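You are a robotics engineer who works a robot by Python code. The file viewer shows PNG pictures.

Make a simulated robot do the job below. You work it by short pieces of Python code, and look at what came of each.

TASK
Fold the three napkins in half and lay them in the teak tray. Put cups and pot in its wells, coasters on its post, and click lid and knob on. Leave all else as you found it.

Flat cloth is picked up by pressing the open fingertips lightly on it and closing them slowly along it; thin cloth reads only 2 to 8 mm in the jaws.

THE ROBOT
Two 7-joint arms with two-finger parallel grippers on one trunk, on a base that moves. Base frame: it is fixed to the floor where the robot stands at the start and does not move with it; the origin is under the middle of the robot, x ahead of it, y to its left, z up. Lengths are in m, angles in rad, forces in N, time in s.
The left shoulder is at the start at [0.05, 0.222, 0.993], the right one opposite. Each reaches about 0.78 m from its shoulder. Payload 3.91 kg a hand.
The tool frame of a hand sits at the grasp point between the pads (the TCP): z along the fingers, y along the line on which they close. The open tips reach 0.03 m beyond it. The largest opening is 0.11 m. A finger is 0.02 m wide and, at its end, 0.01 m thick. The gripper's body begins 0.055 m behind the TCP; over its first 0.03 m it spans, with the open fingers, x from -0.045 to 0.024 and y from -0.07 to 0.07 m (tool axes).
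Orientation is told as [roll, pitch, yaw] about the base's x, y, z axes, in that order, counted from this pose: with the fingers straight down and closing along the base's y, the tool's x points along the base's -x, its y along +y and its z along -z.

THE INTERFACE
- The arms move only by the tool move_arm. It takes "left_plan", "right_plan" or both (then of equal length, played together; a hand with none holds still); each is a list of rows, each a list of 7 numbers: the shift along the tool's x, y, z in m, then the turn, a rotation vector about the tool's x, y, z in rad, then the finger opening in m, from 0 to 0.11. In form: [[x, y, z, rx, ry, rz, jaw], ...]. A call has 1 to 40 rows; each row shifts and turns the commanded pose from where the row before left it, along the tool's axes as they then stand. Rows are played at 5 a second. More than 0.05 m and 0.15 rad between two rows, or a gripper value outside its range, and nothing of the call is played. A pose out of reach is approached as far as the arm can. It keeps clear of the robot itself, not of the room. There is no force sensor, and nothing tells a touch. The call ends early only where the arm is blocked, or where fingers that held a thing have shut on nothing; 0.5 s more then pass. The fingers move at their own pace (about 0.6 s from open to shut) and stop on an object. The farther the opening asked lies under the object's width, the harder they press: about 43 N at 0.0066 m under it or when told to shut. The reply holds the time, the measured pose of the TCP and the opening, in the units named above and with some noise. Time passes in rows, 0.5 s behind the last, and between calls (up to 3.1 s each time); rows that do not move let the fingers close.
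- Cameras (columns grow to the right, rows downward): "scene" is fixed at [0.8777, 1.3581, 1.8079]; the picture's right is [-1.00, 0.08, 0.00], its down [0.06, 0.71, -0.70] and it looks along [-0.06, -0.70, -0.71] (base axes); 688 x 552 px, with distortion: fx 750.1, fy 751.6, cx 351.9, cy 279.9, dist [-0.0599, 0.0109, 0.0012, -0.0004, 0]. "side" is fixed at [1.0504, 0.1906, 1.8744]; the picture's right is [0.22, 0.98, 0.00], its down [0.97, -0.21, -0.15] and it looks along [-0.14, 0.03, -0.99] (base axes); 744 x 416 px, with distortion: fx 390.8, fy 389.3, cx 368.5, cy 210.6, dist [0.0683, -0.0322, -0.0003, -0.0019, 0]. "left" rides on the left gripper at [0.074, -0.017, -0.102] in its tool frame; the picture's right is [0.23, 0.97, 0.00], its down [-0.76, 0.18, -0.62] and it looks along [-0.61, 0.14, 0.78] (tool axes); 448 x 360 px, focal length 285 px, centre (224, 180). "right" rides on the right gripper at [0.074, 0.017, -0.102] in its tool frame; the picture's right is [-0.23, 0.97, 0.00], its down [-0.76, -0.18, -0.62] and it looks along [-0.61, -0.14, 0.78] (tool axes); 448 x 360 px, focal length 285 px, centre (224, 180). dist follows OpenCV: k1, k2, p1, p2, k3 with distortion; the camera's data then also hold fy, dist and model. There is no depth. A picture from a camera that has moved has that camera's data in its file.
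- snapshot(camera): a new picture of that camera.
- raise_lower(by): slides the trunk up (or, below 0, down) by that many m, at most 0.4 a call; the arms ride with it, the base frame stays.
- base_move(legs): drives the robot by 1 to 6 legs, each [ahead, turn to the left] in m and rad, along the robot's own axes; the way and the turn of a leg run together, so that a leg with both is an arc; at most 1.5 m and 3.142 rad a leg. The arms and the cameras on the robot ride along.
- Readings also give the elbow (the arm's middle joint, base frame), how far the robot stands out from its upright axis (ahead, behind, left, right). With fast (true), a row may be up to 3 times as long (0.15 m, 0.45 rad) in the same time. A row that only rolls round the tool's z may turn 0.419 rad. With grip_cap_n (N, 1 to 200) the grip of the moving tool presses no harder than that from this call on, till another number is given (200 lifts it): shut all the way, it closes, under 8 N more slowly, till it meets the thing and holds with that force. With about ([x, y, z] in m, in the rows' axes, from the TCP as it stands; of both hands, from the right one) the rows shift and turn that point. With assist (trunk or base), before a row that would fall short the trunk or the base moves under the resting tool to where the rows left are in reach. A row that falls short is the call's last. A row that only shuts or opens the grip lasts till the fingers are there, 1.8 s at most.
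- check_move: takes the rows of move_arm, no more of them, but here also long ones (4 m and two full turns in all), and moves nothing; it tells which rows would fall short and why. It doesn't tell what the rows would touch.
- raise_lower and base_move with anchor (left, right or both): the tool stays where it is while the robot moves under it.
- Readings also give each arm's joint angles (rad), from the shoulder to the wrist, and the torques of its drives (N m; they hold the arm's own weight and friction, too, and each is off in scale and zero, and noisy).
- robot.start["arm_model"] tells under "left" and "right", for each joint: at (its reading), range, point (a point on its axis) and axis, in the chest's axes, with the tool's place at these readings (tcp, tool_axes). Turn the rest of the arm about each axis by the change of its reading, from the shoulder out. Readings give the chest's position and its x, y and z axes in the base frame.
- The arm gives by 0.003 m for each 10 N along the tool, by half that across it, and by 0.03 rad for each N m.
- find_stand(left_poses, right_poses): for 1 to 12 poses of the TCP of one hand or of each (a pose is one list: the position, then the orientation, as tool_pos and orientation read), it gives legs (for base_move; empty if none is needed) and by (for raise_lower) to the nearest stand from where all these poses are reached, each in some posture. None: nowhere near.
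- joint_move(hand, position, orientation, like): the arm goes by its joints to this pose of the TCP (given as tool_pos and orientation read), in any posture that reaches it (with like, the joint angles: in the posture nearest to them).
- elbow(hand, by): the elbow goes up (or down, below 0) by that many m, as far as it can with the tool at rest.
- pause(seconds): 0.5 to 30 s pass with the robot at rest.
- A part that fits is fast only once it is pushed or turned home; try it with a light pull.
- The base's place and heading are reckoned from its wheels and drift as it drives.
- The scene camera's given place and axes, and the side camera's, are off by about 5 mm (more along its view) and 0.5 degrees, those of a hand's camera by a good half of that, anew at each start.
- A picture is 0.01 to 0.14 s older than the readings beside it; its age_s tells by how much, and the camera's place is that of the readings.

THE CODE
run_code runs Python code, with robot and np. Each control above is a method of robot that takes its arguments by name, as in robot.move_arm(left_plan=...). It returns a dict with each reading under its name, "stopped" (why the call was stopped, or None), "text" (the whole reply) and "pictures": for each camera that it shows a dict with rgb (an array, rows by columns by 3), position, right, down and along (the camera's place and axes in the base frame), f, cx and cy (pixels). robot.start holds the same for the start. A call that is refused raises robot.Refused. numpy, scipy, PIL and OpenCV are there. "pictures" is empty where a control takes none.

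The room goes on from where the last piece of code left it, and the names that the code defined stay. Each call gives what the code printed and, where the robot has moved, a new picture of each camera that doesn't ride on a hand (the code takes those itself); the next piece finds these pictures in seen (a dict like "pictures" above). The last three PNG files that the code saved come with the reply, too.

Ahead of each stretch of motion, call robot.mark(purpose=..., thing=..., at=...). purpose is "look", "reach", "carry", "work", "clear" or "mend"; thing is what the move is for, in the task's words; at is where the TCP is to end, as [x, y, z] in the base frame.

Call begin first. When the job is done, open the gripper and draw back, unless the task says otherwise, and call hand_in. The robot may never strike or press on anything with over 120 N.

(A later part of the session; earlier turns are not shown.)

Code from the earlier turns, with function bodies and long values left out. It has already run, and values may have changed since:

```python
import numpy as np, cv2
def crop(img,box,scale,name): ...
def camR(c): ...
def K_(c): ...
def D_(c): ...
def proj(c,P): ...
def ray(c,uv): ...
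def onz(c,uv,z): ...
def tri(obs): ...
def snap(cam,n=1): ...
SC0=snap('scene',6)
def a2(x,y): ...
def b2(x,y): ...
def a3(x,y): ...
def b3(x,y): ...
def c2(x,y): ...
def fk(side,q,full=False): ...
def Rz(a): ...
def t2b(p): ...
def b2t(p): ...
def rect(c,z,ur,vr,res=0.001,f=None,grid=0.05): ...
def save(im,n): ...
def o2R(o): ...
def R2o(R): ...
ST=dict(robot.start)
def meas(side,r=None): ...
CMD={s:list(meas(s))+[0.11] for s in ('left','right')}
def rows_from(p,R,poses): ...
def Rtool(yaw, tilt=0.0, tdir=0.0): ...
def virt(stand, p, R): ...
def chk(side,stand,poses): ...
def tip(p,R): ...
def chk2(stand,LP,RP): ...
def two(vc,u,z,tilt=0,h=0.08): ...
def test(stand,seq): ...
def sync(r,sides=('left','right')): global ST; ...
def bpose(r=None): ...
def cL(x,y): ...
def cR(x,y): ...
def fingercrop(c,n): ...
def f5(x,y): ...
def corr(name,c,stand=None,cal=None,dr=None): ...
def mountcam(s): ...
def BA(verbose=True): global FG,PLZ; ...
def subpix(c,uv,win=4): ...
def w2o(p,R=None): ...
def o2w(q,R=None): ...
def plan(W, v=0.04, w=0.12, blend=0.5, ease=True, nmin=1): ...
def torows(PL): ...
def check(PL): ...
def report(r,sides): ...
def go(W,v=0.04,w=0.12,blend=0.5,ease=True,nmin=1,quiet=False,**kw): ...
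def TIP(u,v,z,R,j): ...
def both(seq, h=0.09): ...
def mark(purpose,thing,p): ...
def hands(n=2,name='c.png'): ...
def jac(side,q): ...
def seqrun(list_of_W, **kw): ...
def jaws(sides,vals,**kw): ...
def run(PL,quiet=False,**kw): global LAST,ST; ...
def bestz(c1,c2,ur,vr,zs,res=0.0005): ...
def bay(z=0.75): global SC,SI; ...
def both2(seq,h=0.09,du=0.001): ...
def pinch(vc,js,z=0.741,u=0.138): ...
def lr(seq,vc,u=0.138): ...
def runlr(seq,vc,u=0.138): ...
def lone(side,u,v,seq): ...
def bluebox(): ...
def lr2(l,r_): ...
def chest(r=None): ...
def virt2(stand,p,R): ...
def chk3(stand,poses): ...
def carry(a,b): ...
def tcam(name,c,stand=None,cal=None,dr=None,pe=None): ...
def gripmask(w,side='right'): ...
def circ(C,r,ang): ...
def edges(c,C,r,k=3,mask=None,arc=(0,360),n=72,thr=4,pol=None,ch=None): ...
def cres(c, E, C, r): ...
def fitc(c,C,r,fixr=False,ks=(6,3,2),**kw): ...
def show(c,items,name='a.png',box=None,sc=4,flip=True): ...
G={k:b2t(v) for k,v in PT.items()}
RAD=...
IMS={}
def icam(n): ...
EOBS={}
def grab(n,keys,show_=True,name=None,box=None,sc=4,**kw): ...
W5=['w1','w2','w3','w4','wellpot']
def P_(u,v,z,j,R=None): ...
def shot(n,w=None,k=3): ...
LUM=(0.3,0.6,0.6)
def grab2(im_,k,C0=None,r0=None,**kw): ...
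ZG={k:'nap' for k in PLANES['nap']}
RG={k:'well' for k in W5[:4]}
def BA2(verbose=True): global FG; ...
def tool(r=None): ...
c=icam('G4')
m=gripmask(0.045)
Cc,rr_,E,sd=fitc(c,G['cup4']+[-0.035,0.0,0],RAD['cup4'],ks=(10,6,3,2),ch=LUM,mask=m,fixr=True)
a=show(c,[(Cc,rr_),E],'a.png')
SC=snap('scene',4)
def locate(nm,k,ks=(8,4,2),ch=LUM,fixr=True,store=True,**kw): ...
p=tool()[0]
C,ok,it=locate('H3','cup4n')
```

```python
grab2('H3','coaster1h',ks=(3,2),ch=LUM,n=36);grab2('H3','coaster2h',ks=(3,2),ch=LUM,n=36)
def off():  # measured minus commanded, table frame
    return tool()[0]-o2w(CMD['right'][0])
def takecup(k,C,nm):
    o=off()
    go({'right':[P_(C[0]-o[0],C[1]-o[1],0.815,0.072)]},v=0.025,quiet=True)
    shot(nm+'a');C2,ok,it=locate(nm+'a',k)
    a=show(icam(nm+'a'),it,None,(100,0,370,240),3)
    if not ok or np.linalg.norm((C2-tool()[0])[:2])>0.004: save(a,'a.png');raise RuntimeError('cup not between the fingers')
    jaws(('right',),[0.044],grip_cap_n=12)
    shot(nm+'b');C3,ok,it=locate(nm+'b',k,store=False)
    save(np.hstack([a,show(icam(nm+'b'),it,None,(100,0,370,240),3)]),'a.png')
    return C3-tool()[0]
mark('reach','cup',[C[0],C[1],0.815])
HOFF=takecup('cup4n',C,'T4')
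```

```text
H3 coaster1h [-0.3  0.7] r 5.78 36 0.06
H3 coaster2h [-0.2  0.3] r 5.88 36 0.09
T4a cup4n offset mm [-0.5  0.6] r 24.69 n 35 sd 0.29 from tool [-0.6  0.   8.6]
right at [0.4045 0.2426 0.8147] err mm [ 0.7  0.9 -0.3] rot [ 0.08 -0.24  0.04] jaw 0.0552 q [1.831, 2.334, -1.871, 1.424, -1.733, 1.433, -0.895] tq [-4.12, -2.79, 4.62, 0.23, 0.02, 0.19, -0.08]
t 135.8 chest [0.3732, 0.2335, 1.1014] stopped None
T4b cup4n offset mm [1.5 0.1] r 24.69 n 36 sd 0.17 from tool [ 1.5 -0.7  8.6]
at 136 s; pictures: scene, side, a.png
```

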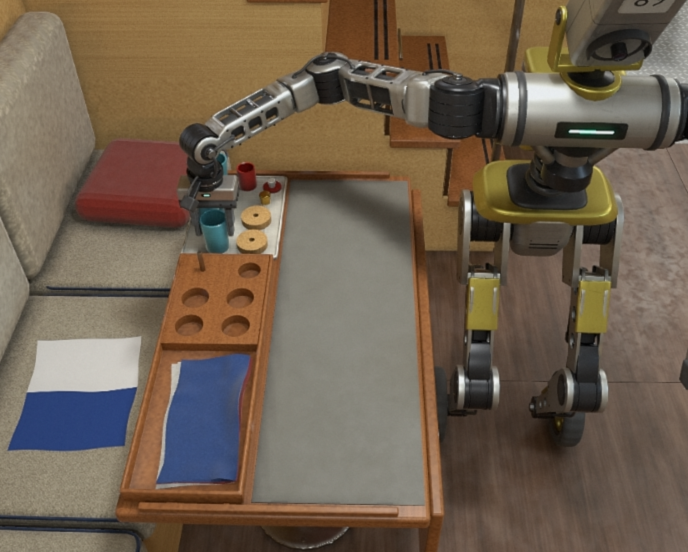

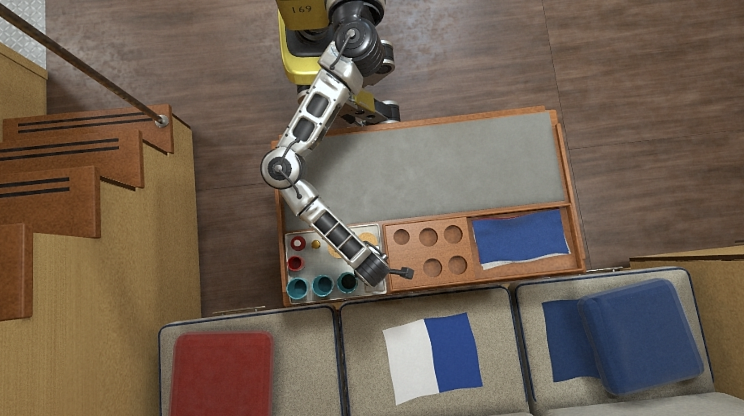

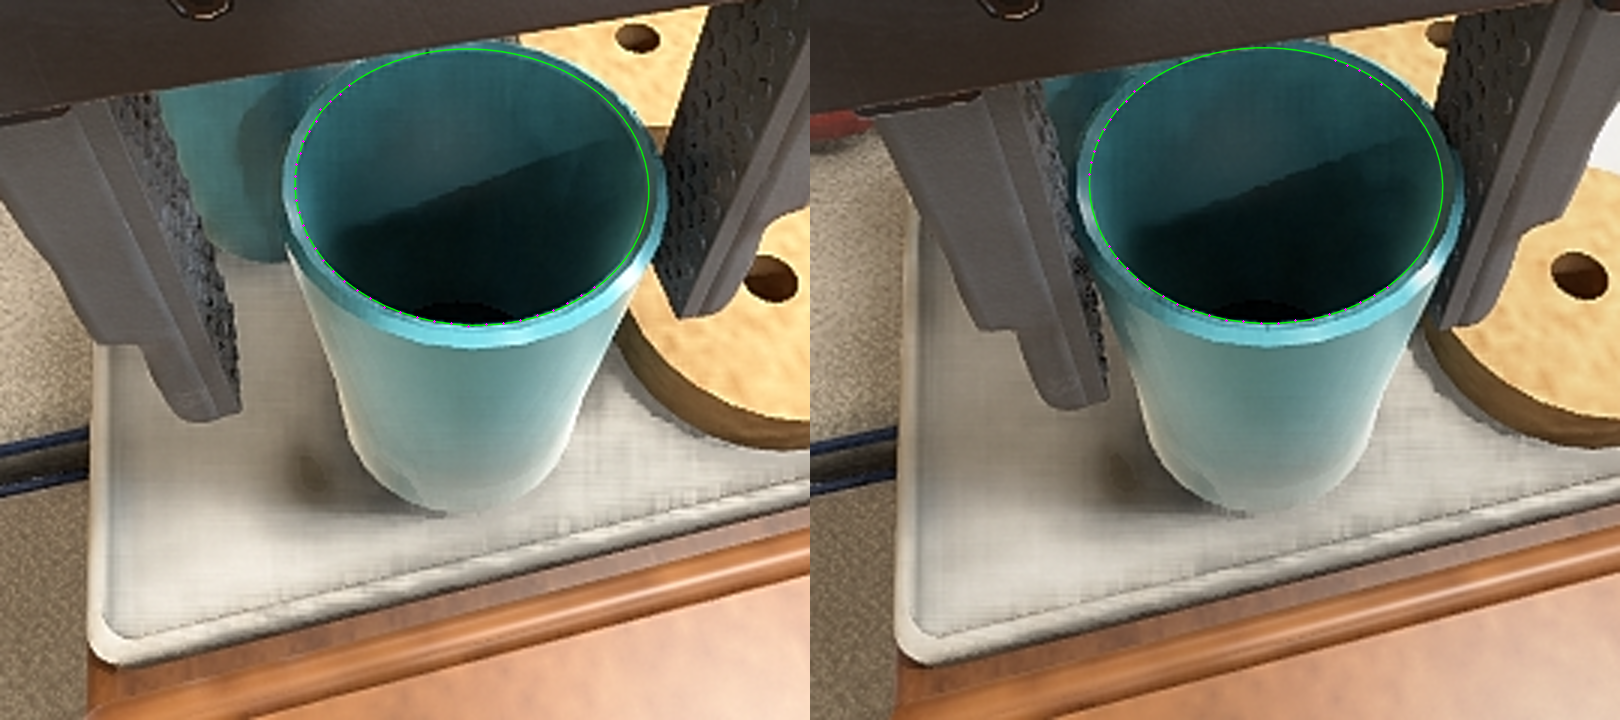

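```python
def hovercup(w,hoff,nm,via=None,zc=0.905):
    p=o2w(CMD['right'][0]);o=off();T=G[w]-hoff-o*[1,1,0]
    mark('carry','cup',[T[0],T[1],0.819])
    wp=[P_(p[0],p[1]+0.004,zc-0.012,0.044)]+(via or [])+[P_(T[0],T[1]-0.01,zc,0.044),P_(T[0],T[1],0.852,0.044)]
    go({'right':wp},v=0.035,blend=0.45)
    return lookcup(w,nm)
def lookcup(w,nm):
    shot(nm);c=icam(nm);t=tool()[0];m=gripmask(IMS[nm][3])
    Cr,r_,E,sd=fitc(c,t+[0.001,-0.0005,0.0086],RAD['cup4'],ks=(6,3,2),ch=LUM,mask=m,fixr=True);it=[(Cr,r_),E]
    Cf,rf,Ef,sf=fitc(c,Cr-[0,0,0.076],0.0235,ks=(4,2,1.5),ch=(1,0,-1),arc=(25,155),fixr=False);it+=[(Cf,rf),Ef]
    # mask the cup for the wells
    m2=m.copy();pp=np.vstack([proj(c,circ(Cr,0.0285,np.linspace(0,6.28,40))),proj(c,circ(Cf,0.0245,np.linspace(0,6.28,40)))]);cv2.fillConvexPoly(m2,cv2.convexHull(np.int32(pp)),1)
    print('rim-tool',((Cr-t)*1000).round(1),len(E),round(sd,2),'foot-rim',((Cf-Cr)*1000).round(1),round(rf*1000,1),len(Ef),round(sf,2))
    for k in [w]+[k for k in W5 if k!=w and k not in FILLED]:
        Cw,rw,Ew,sw=fitc(c,G[k],RAD[k],ks=(3,2),mask=m2,fixr=True)
        if len(Ew)>=12:
            print(k,((Cw-G[k])[:2]*1000).round(1),len(Ew),round(sw,2));it+=[(Cw,rw,(255,255,0)),Ew]
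            if sw<0.35 and len(Ew)>=20: EOBS[(nm,k)]=Ew
    print('rim - well',((Cr-G[w])*1000).round(1))
    show(c,it,'a.png');return Cr,Cf
FILLED=[]
Cr,Cf=hovercup('w3',HOFF,'P1')
```

```text
right at [0.4213 0.4112 0.8516] err mm [ 0.7  0.4 -0.4] rot [ 0.1  -0.13  0.04] jaw 0.055 q [1.772, 1.871, -1.887, 1.241, -1.588, 1.433, -0.644] tq [1.04, -1.73, 4.86, -0.08, -0.02, 0.16, -0.02]
t 138.3 chest [0.3733, 0.2335, 1.1011] stopped None
rim-tool [ 1.6 -0.8  8.6] 26 0.14 foot-rim [  1.4   2.9 -76. ] 20.9 25 0.37
w3 [-0.   0.2] 18 0.19
w1 [0.4 0.2] 55 0.3
w2 [ 0.7 -0.3] 35 0.31
w4 [-0.  -0.1] 22 0.19
rim - well [ 0.  -0.5 90.2]
at 138 s; pictures: scene, side, a.png
```

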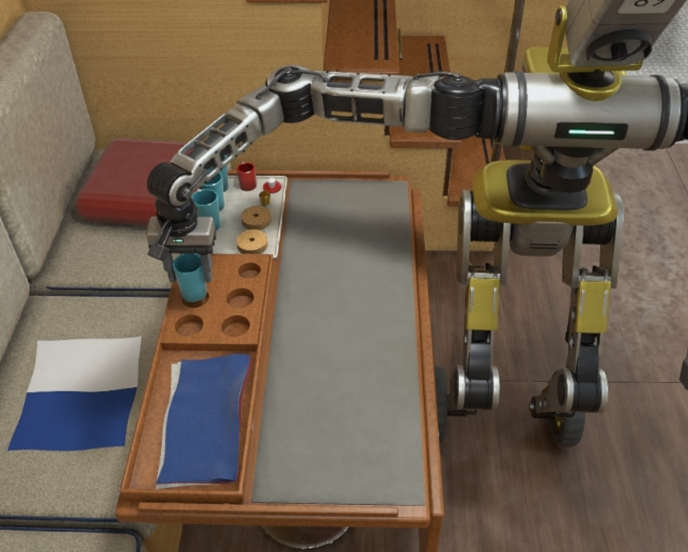

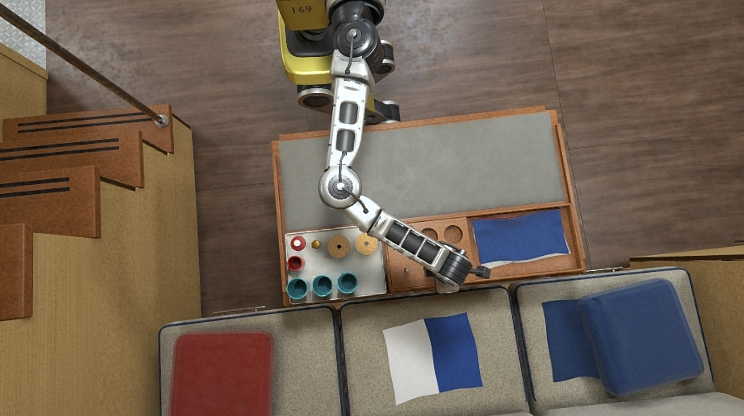

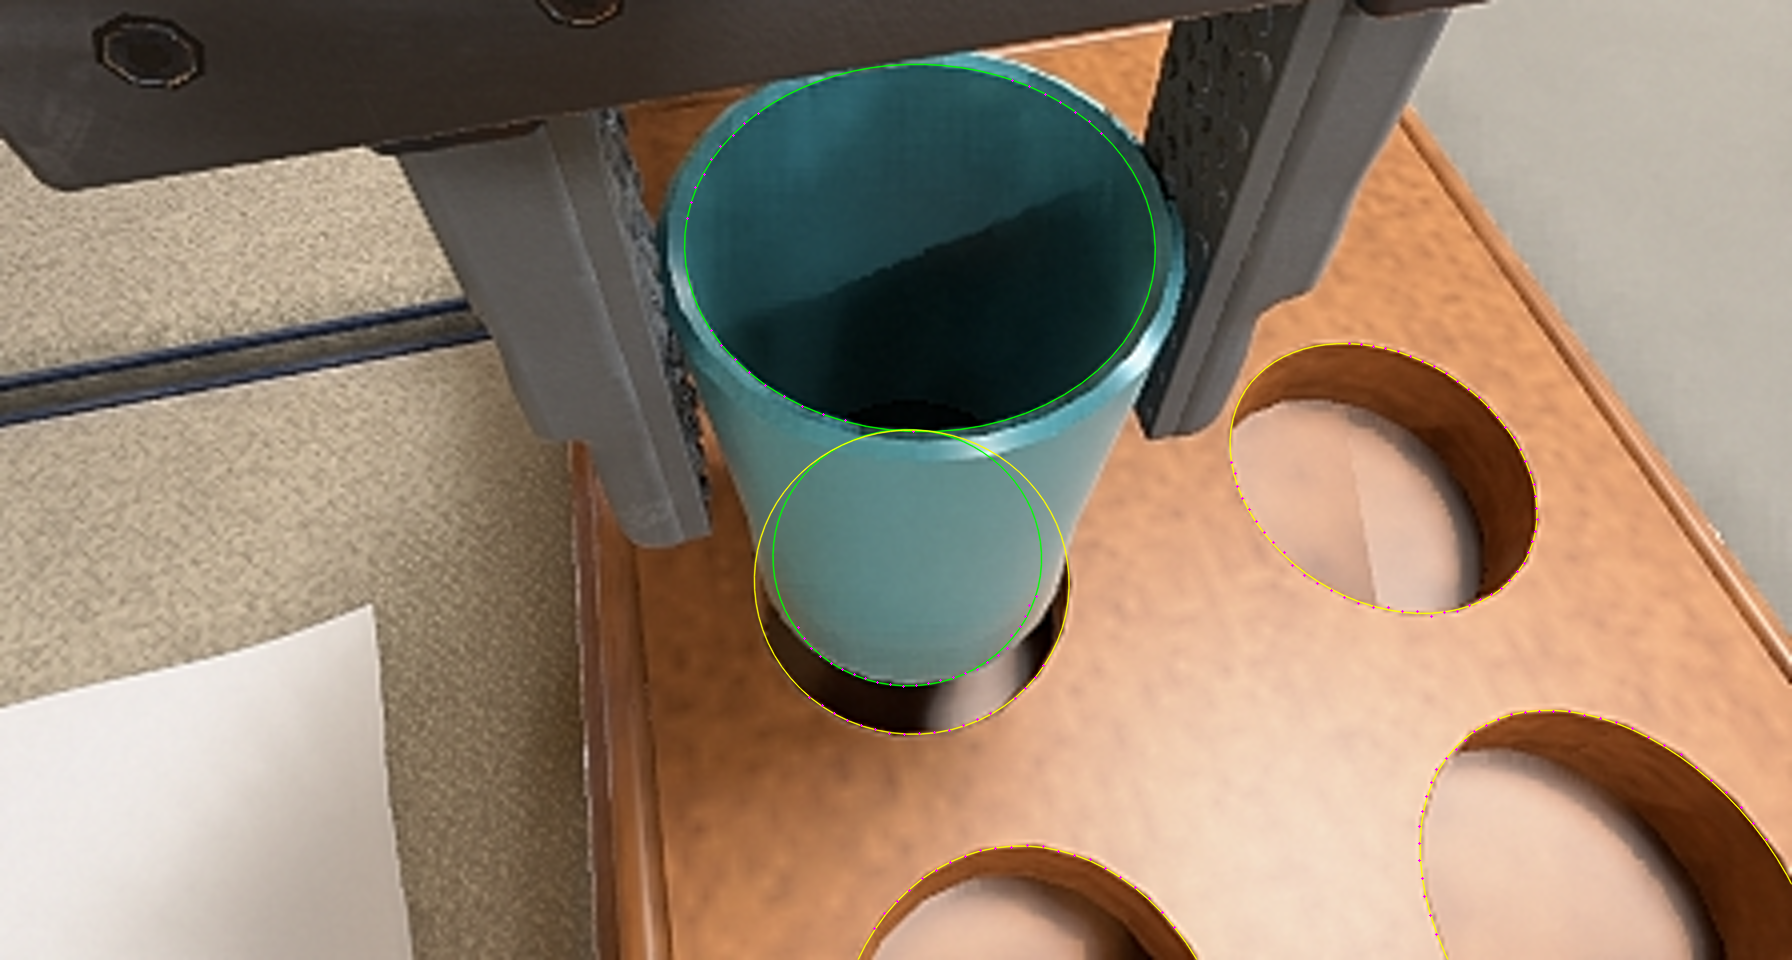

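```python
def setcup(w,Cr,nm,du=0.0):
    p=o2w(CMD['right'][0]);dl=G[w]-Cr;p=p+[dl[0]+du,dl[1],0]
    seqrun([({'right':[P_(p[0],p[1],0.842,0.044)]},dict(ease=False)),({'right':[P_(p[0],p[1],0.8178,0.044)]},dict(v=0.008,ease=False))])
    shot(nm);c=icam(nm);t=tool()[0]
    C2,r_,E,sd=fitc(c,t+[0.001,-0.0005,0.0086],RAD['cup4'],ks=(6,3,2),ch=LUM,mask=gripmask(IMS[nm][3]),fixr=True)
    print('rim-tool',((C2-t)*1000).round(1),len(E),sd,'z err',off()[2])
    show(c,[(C2,r_),E,(G[w],RAD[w],(255,255,0))],'a.png')
    return abs(C2[1]-t[1]+0.0007)<0.002 and off()[2]<0.0025
ok=setcup('w3',Cr,'S1',du=-0.0005);print(ok)
```

```text
right at [0.4203 0.4119 0.8178] err mm [0.2 0.7 0. ] rot [ 0.1  -0.13  0.15] jaw 0.055 q [1.749, 1.843, -2.005, 1.211, -1.524, 1.306, -0.651] tq [1.24, -1.28, 4.21, -1.09, 0.02, 0.09, -0.11]
t 139.7 chest [0.3733, 0.2336, 1.1011] stopped None
rim-tool [ 1.6 -0.7  8.6] 29 0.1993581967795861 z err 1.1102230246251565e-16
True
at 140 s; pictures: scene, side, a.png
```

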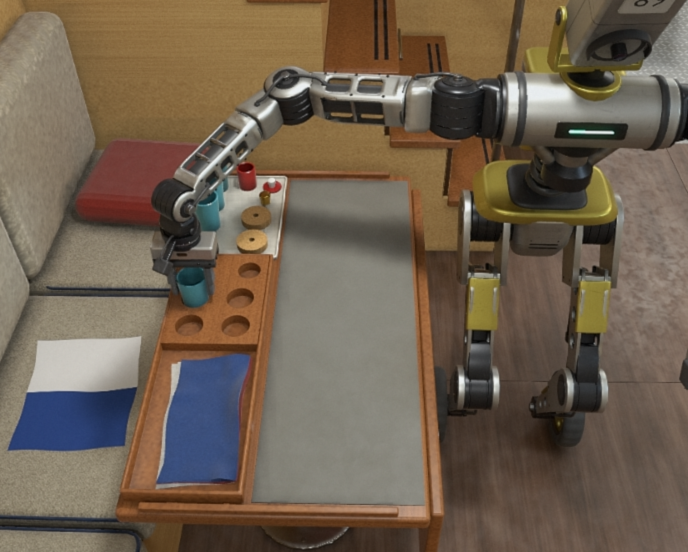

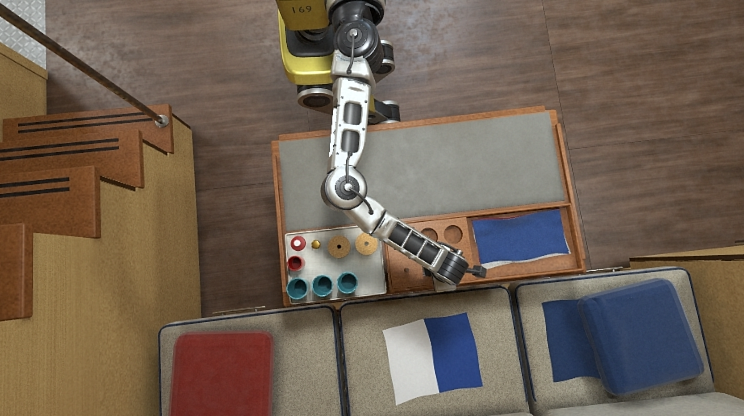

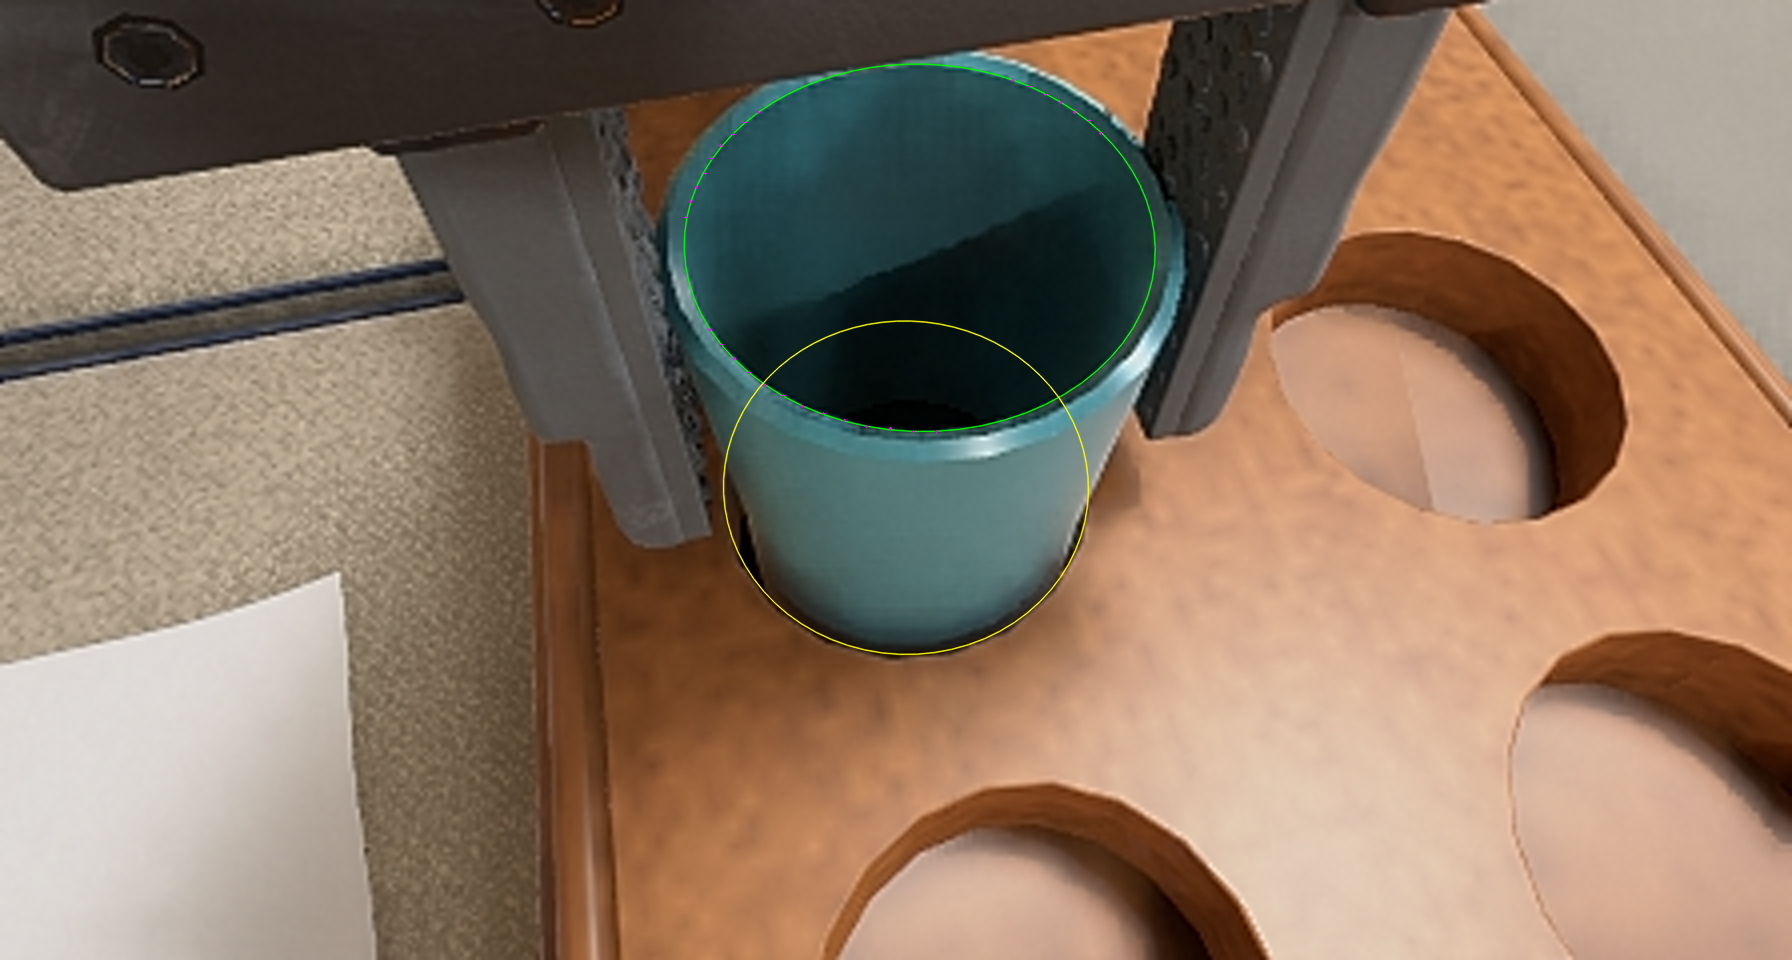

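```python
def release(nxt,thing,stopshot=None,jaw=0.072,jn=0.074,zup=0.885):
    p=o2w(CMD['right'][0])
    mark('clear',thing,[p[0],p[1],zup])
    PLs=[({'right':[P_(p[0],p[1],p[2],jaw)]},dict(ease=False)),({'right':[P_(p[0],p[1],p[2]+0.004,jaw)]},dict(ease=False)),({'right':[P_(p[0],p[1],zup-0.012,jaw),P_(p[0]+0.1*(nxt[0]-p[0]),p[1]-0.02,zup,jn)]},dict(v=0.035,ease=False))]
    seqrun(PLs,quiet=True)
    if stopshot: shot(stopshot)
FILLED.append('w3')
release(G['cup3'],'cup','U1')
c=icam('U1');it=grab2('U1','posttop',ks=(4,2),ch=LUM,n=36)+grab2('U1','wellpot',ks=(3,2))+grab2('U1','w1',ks=(3,2))
G['inw3']=G['w3']+[0,0,0.057];RAD['inw3']=RAD['cup4'];C,ok,i2=locate('U1','inw3',fixr=False,store=False)
show(c,it+i2,'b.png')
def overcup(k,nm):
    C=G[k];mark('reach','cup',[C[0],C[1],0.815])
    go({'right':[P_(C[0]-0.0015,C[1]+0.015,0.878,0.074),P_(C[0]-0.0015,C[1],0.862,0.074)]},v=0.04,quiet=True)
    shot(nm);C,ok,it=locate(nm,k);show(icam(nm),it,'c.png');return C,ok
C,ok=overcup('cup3','H4')
```

```text
U1 posttop [0.2 2.1] r 5.08 19 0.25
U1 wellpot none 0 9
U1 w1 [0.5 0.2] r 26.32 68 0.3
U1 inw3 offset mm [-0.7 -0. ] r 24.53 n 72 sd 0.12 from tool [  0.7  19.8 -58.5]
H4 cup3 offset mm [ 0.4 -0.4] r 24.69 n 69 sd 0.13 from tool [  2.   -0.9 -38.5]
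at 143 s; pictures: scene, side, b.png, c.png
```

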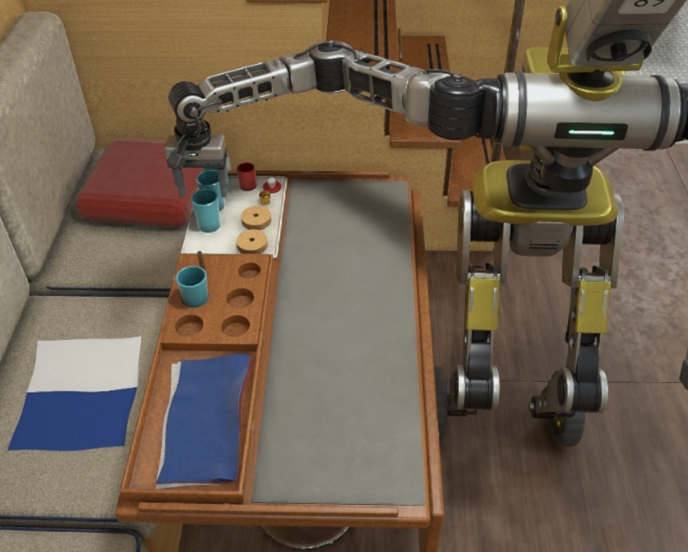

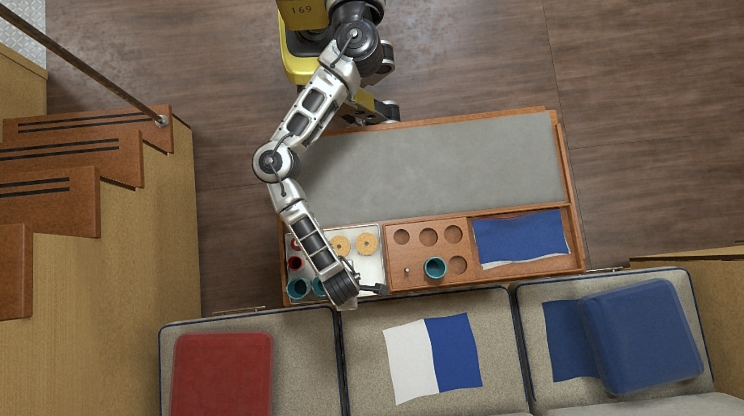

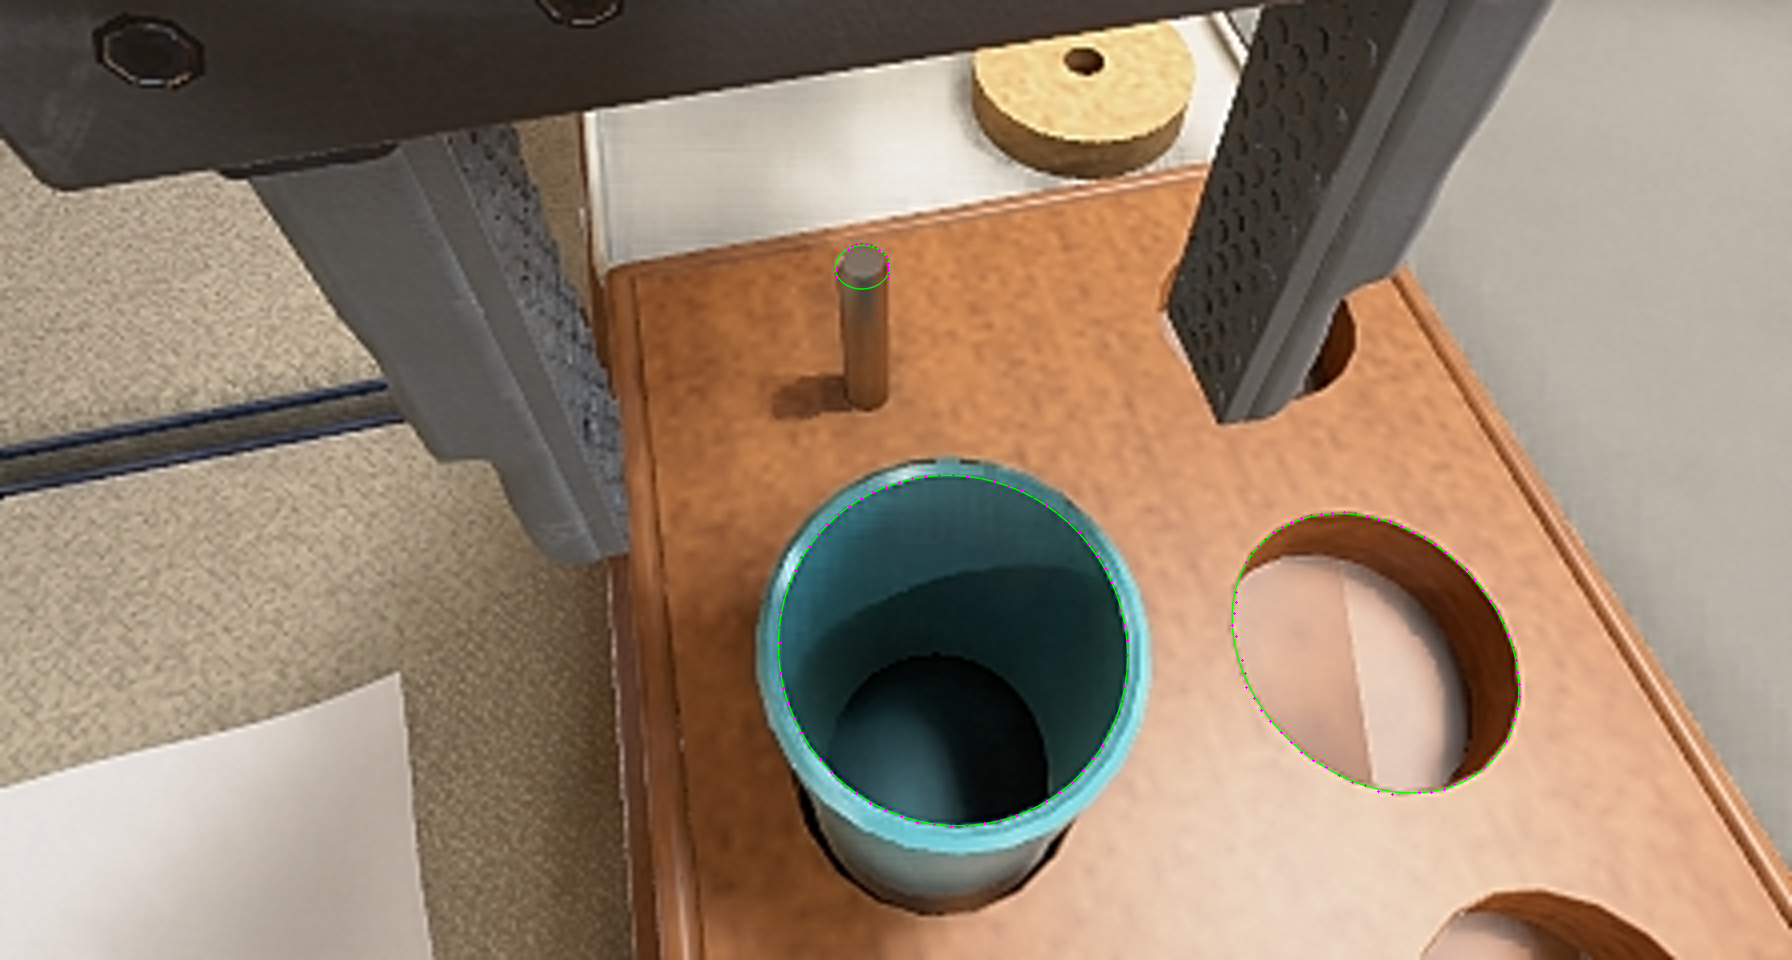

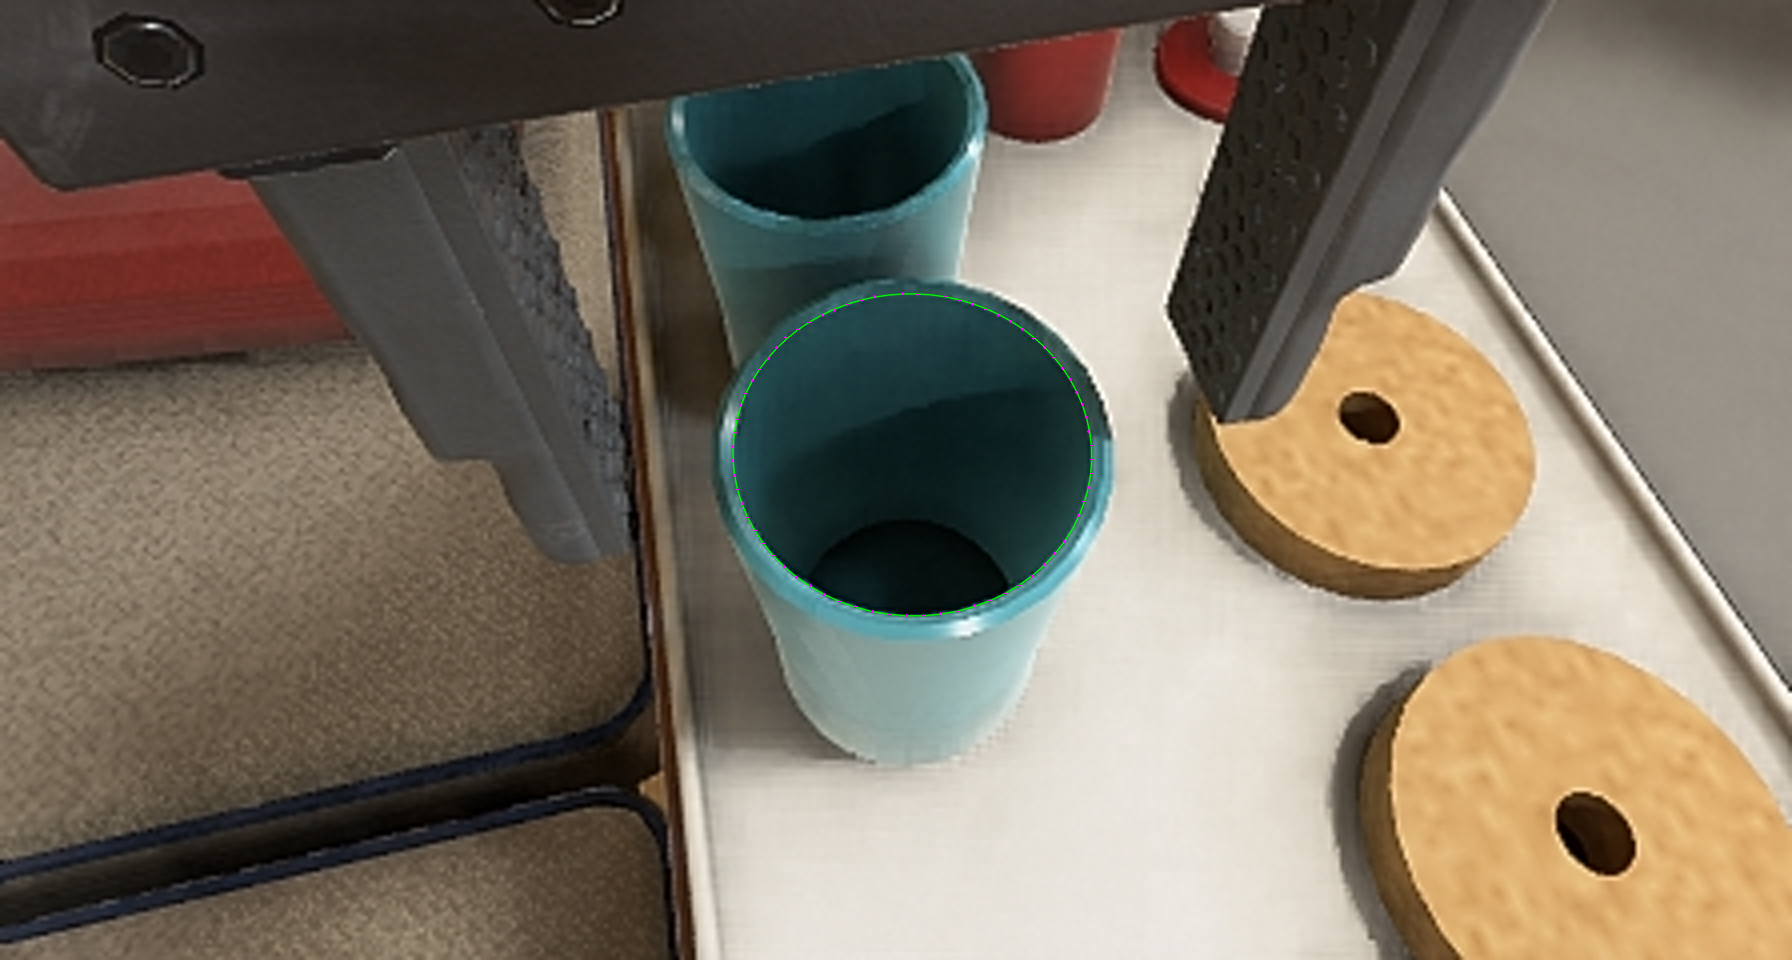

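```python
del EOBS[('U1','posttop')]
grab2('H4','coaster1h',ks=(3,2),ch=LUM,n=36);grab2('H4','coaster2h',ks=(3,2),ch=LUM,n=36);grab2('U1','coaster2h',ks=(3,2),ch=LUM,n=36,mask=None)
HOFF=takecup('cup3',C-[0.0015,0,0],'T3')
import shutil;shutil.copy('a.png','b.png')
Cr,Cf=hovercup('w1',HOFF,'P2',zc=0.90)
```

```text
H4 coaster1h [ 0.4 -0.1] r 5.86 36 0.09
H4 coaster2h [ 0.6 -0.6] r 5.95 36 0.09
U1 coaster2h [0.2 0.7] r 5.67 36 0.05
T3a cup3 offset mm [ 0.2 -0.5] r 24.69 n 52 sd 0.11 from tool [ 1.  -0.4  8. ]
right at [0.4332 0.1751 0.815 ] err mm [0.3 0.4 0. ] rot [ 0.14 -0.25  0.09] jaw 0.055 q [1.808, 2.353, -1.834, 1.204, -1.693, 1.419, -1.143] tq [-5.8, -2.01, 4.29, 0.03, 0.05, 0.15, -0.06]
t 145.9 chest [0.3733, 0.2336, 1.1005] stopped None
T3b cup3 offset mm [ 1.  -0.5] r 24.69 n 35 sd 0.19 from tool [ 1.6 -0.   8.3]
right at [0.3351 0.4116 0.8513] err mm [ 0.2  0.7 -0.7] rot [ 0.1  -0.13  0.09] jaw 0.055 q [1.724, 2.03, -1.843, 1.688, -1.656, 1.443, -0.353] tq [0.32, -0.72, 5.26, 0.02, 0.0, 0.17, -0.08]
t 148.7 chest [0.3733, 0.2336, 1.1016] stopped None
rim-tool [1.8 0.2 8.6] 30 0.18 foot-rim [  0.9   3.1 -76. ] 20.7 25 0.41
w2 [-0.3  0.4] 22 0.21
rim - well [-0.1  0.6 89.9]
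at 149 s; pictures: scene, side, b.png, a.png
```

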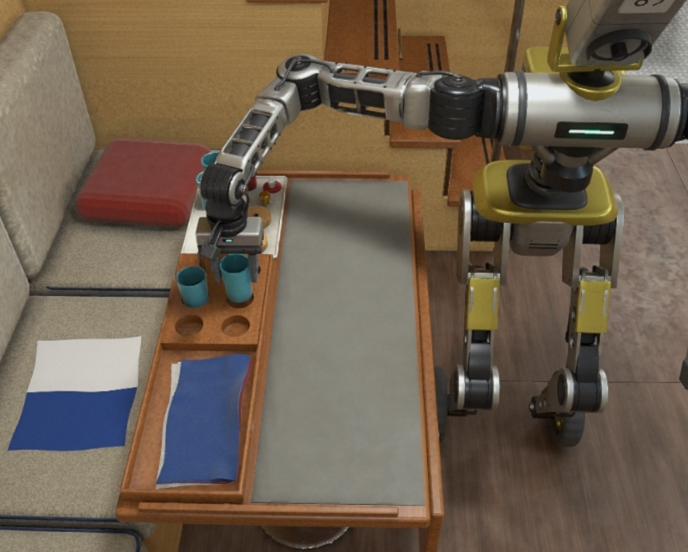

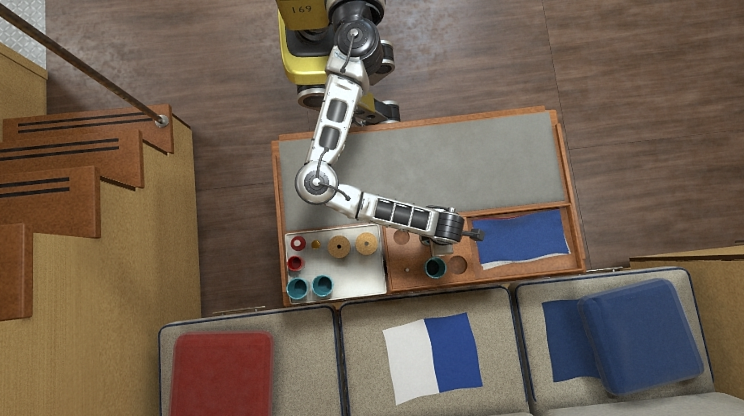

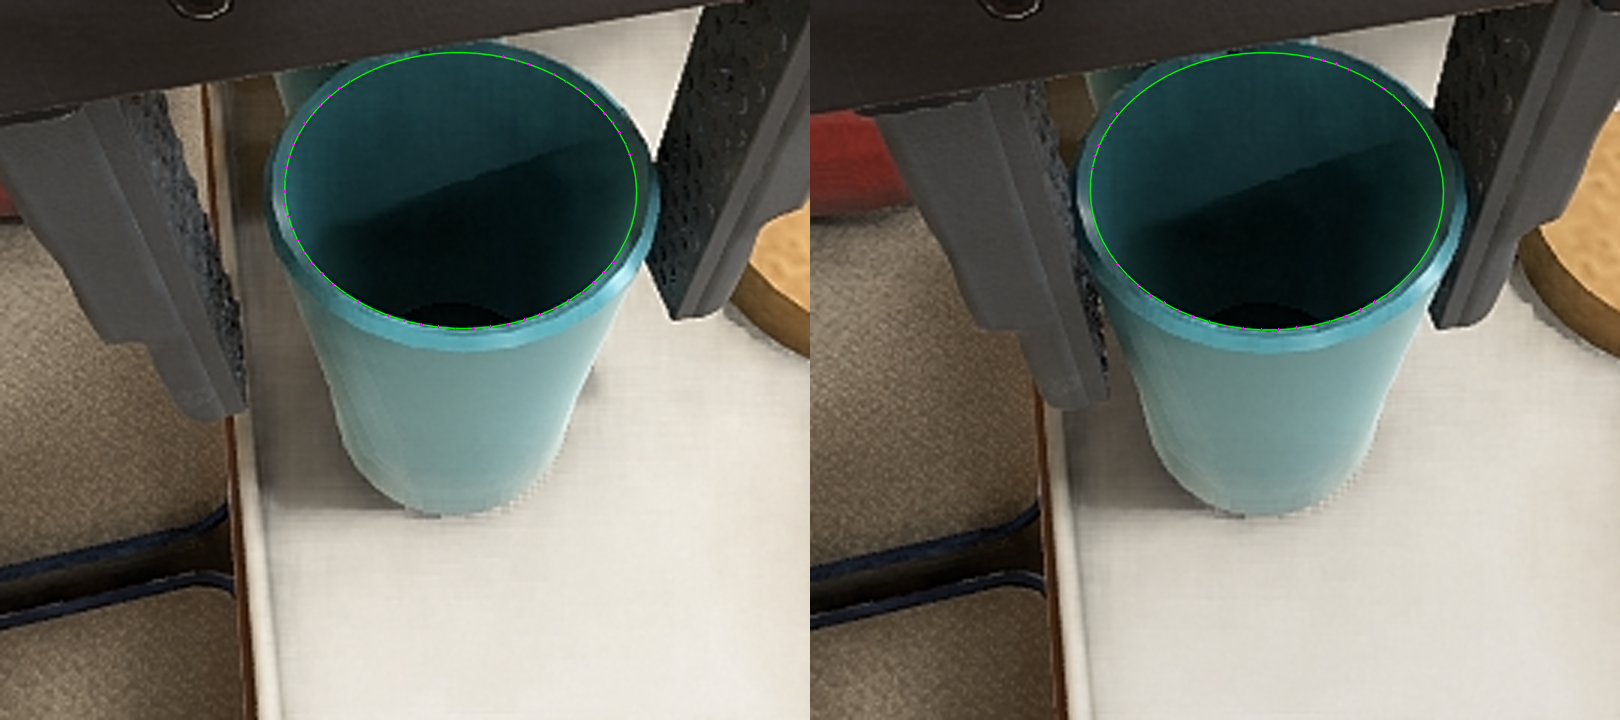

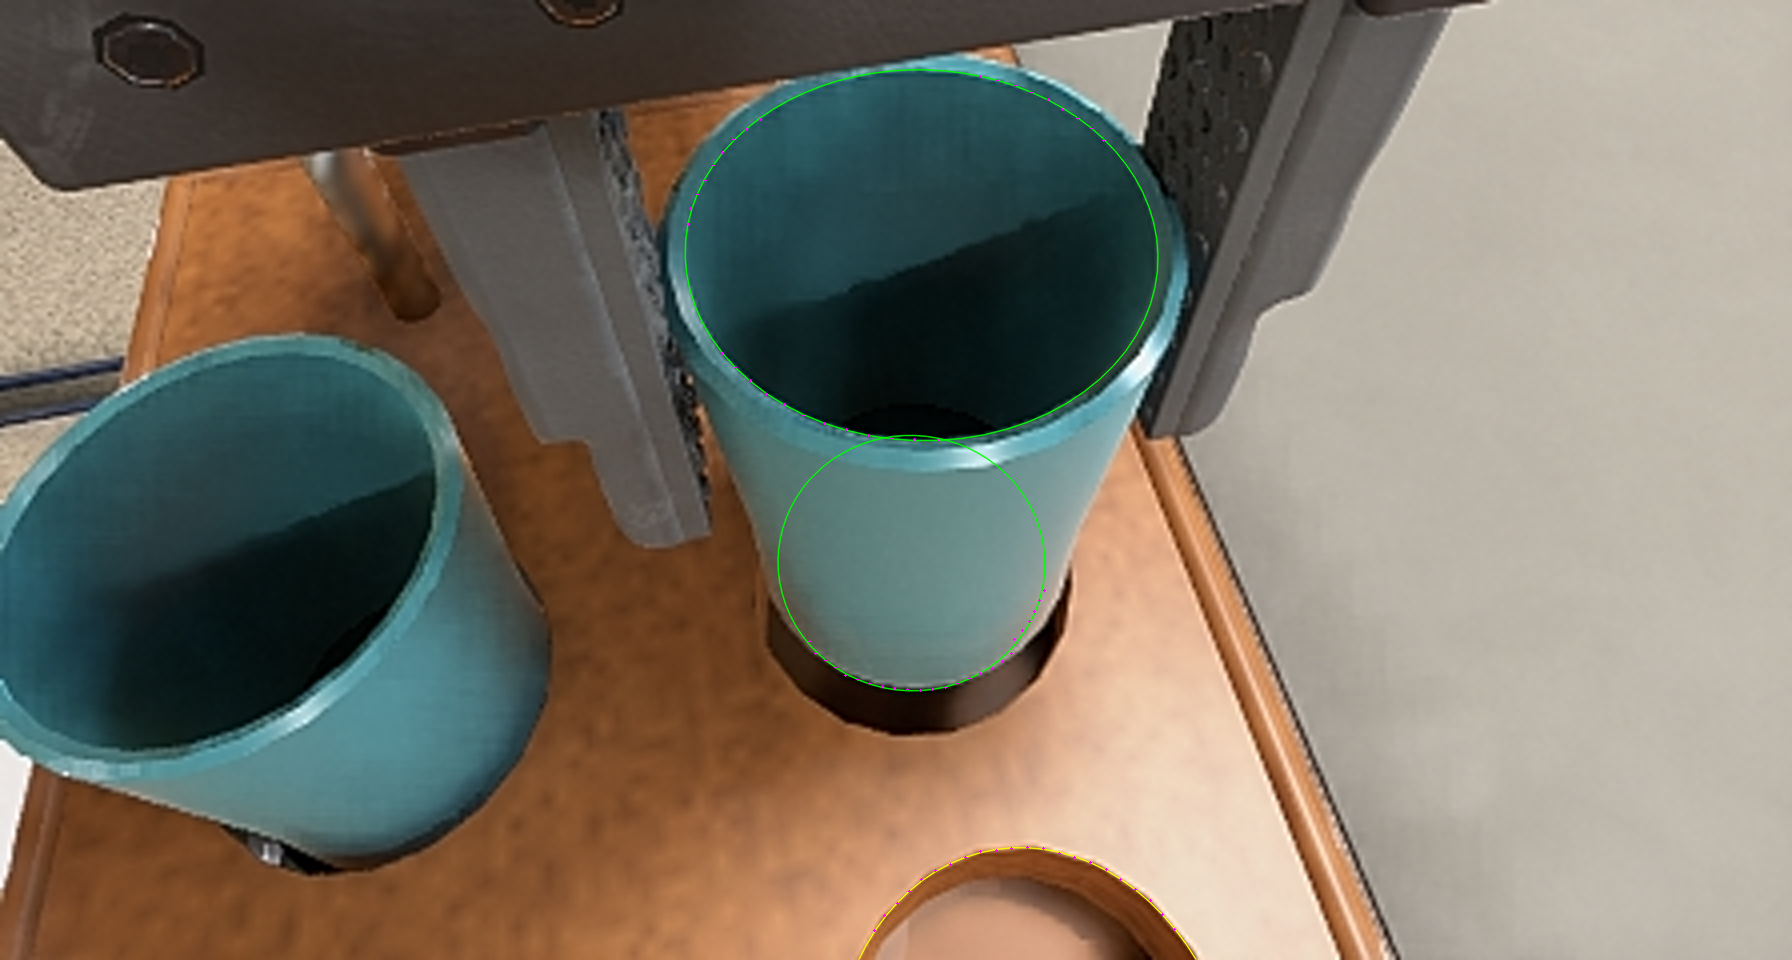

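```python
ok=setcup('w1',Cr,'S2');print(ok)
if ok:
    FILLED.append('w1')
    release(G['cup2'],'cup','U2',jaw=0.064,jn=0.074)
    c=icam('U2');it=grab2('U2','wellpot',ks=(3,2))+grab2('U2','coaster2h',ks=(3,2),ch=LUM,n=36)
    G['inw1']=G['w1']+[0,0,0.057];RAD['inw1']=RAD['cup4'];C,ok,i2=locate('U2','inw1',fixr=False,store=False)
    show(c,it+i2+[(G['posttop'],0.004)],'b.png')
    C,ok=overcup('cup2','H5')
```

```text
right at [0.3355 0.4101 0.8184] err mm [ 0.5 -0.2  0.6] rot [ 0.2  -0.26  0.09] jaw 0.055 q [1.726, 2.016, -1.948, 1.662, -1.662, 1.339, -0.354] tq [0.43, -1.57, 5.09, -0.04, 0.0, 0.1, -0.08]
t 150.1 chest [0.3733, 0.2336, 1.0999] stopped None
rim-tool [1.6 0.1 8.6] 30 0.20936238486527808 z err 0.000600000000000156
True
U2 wellpot [-0.1  0.3] r 22.18 65 0.22
U2 coaster2h [-0.2  0.7] r 5.6 23 0.05
U2 inw1 offset mm [ 0.2 -1.1] r 24.49 n 72 sd 0.1 from tool [ -7.6  19.9 -58.1]
H5 cup2 offset mm [ 0.1 -0.6] r 24.69 n 68 sd 0.11 from tool [  1.3  -1.  -39.2]
at 154 s; pictures: scene, side, a.png, b.png, c.png
```

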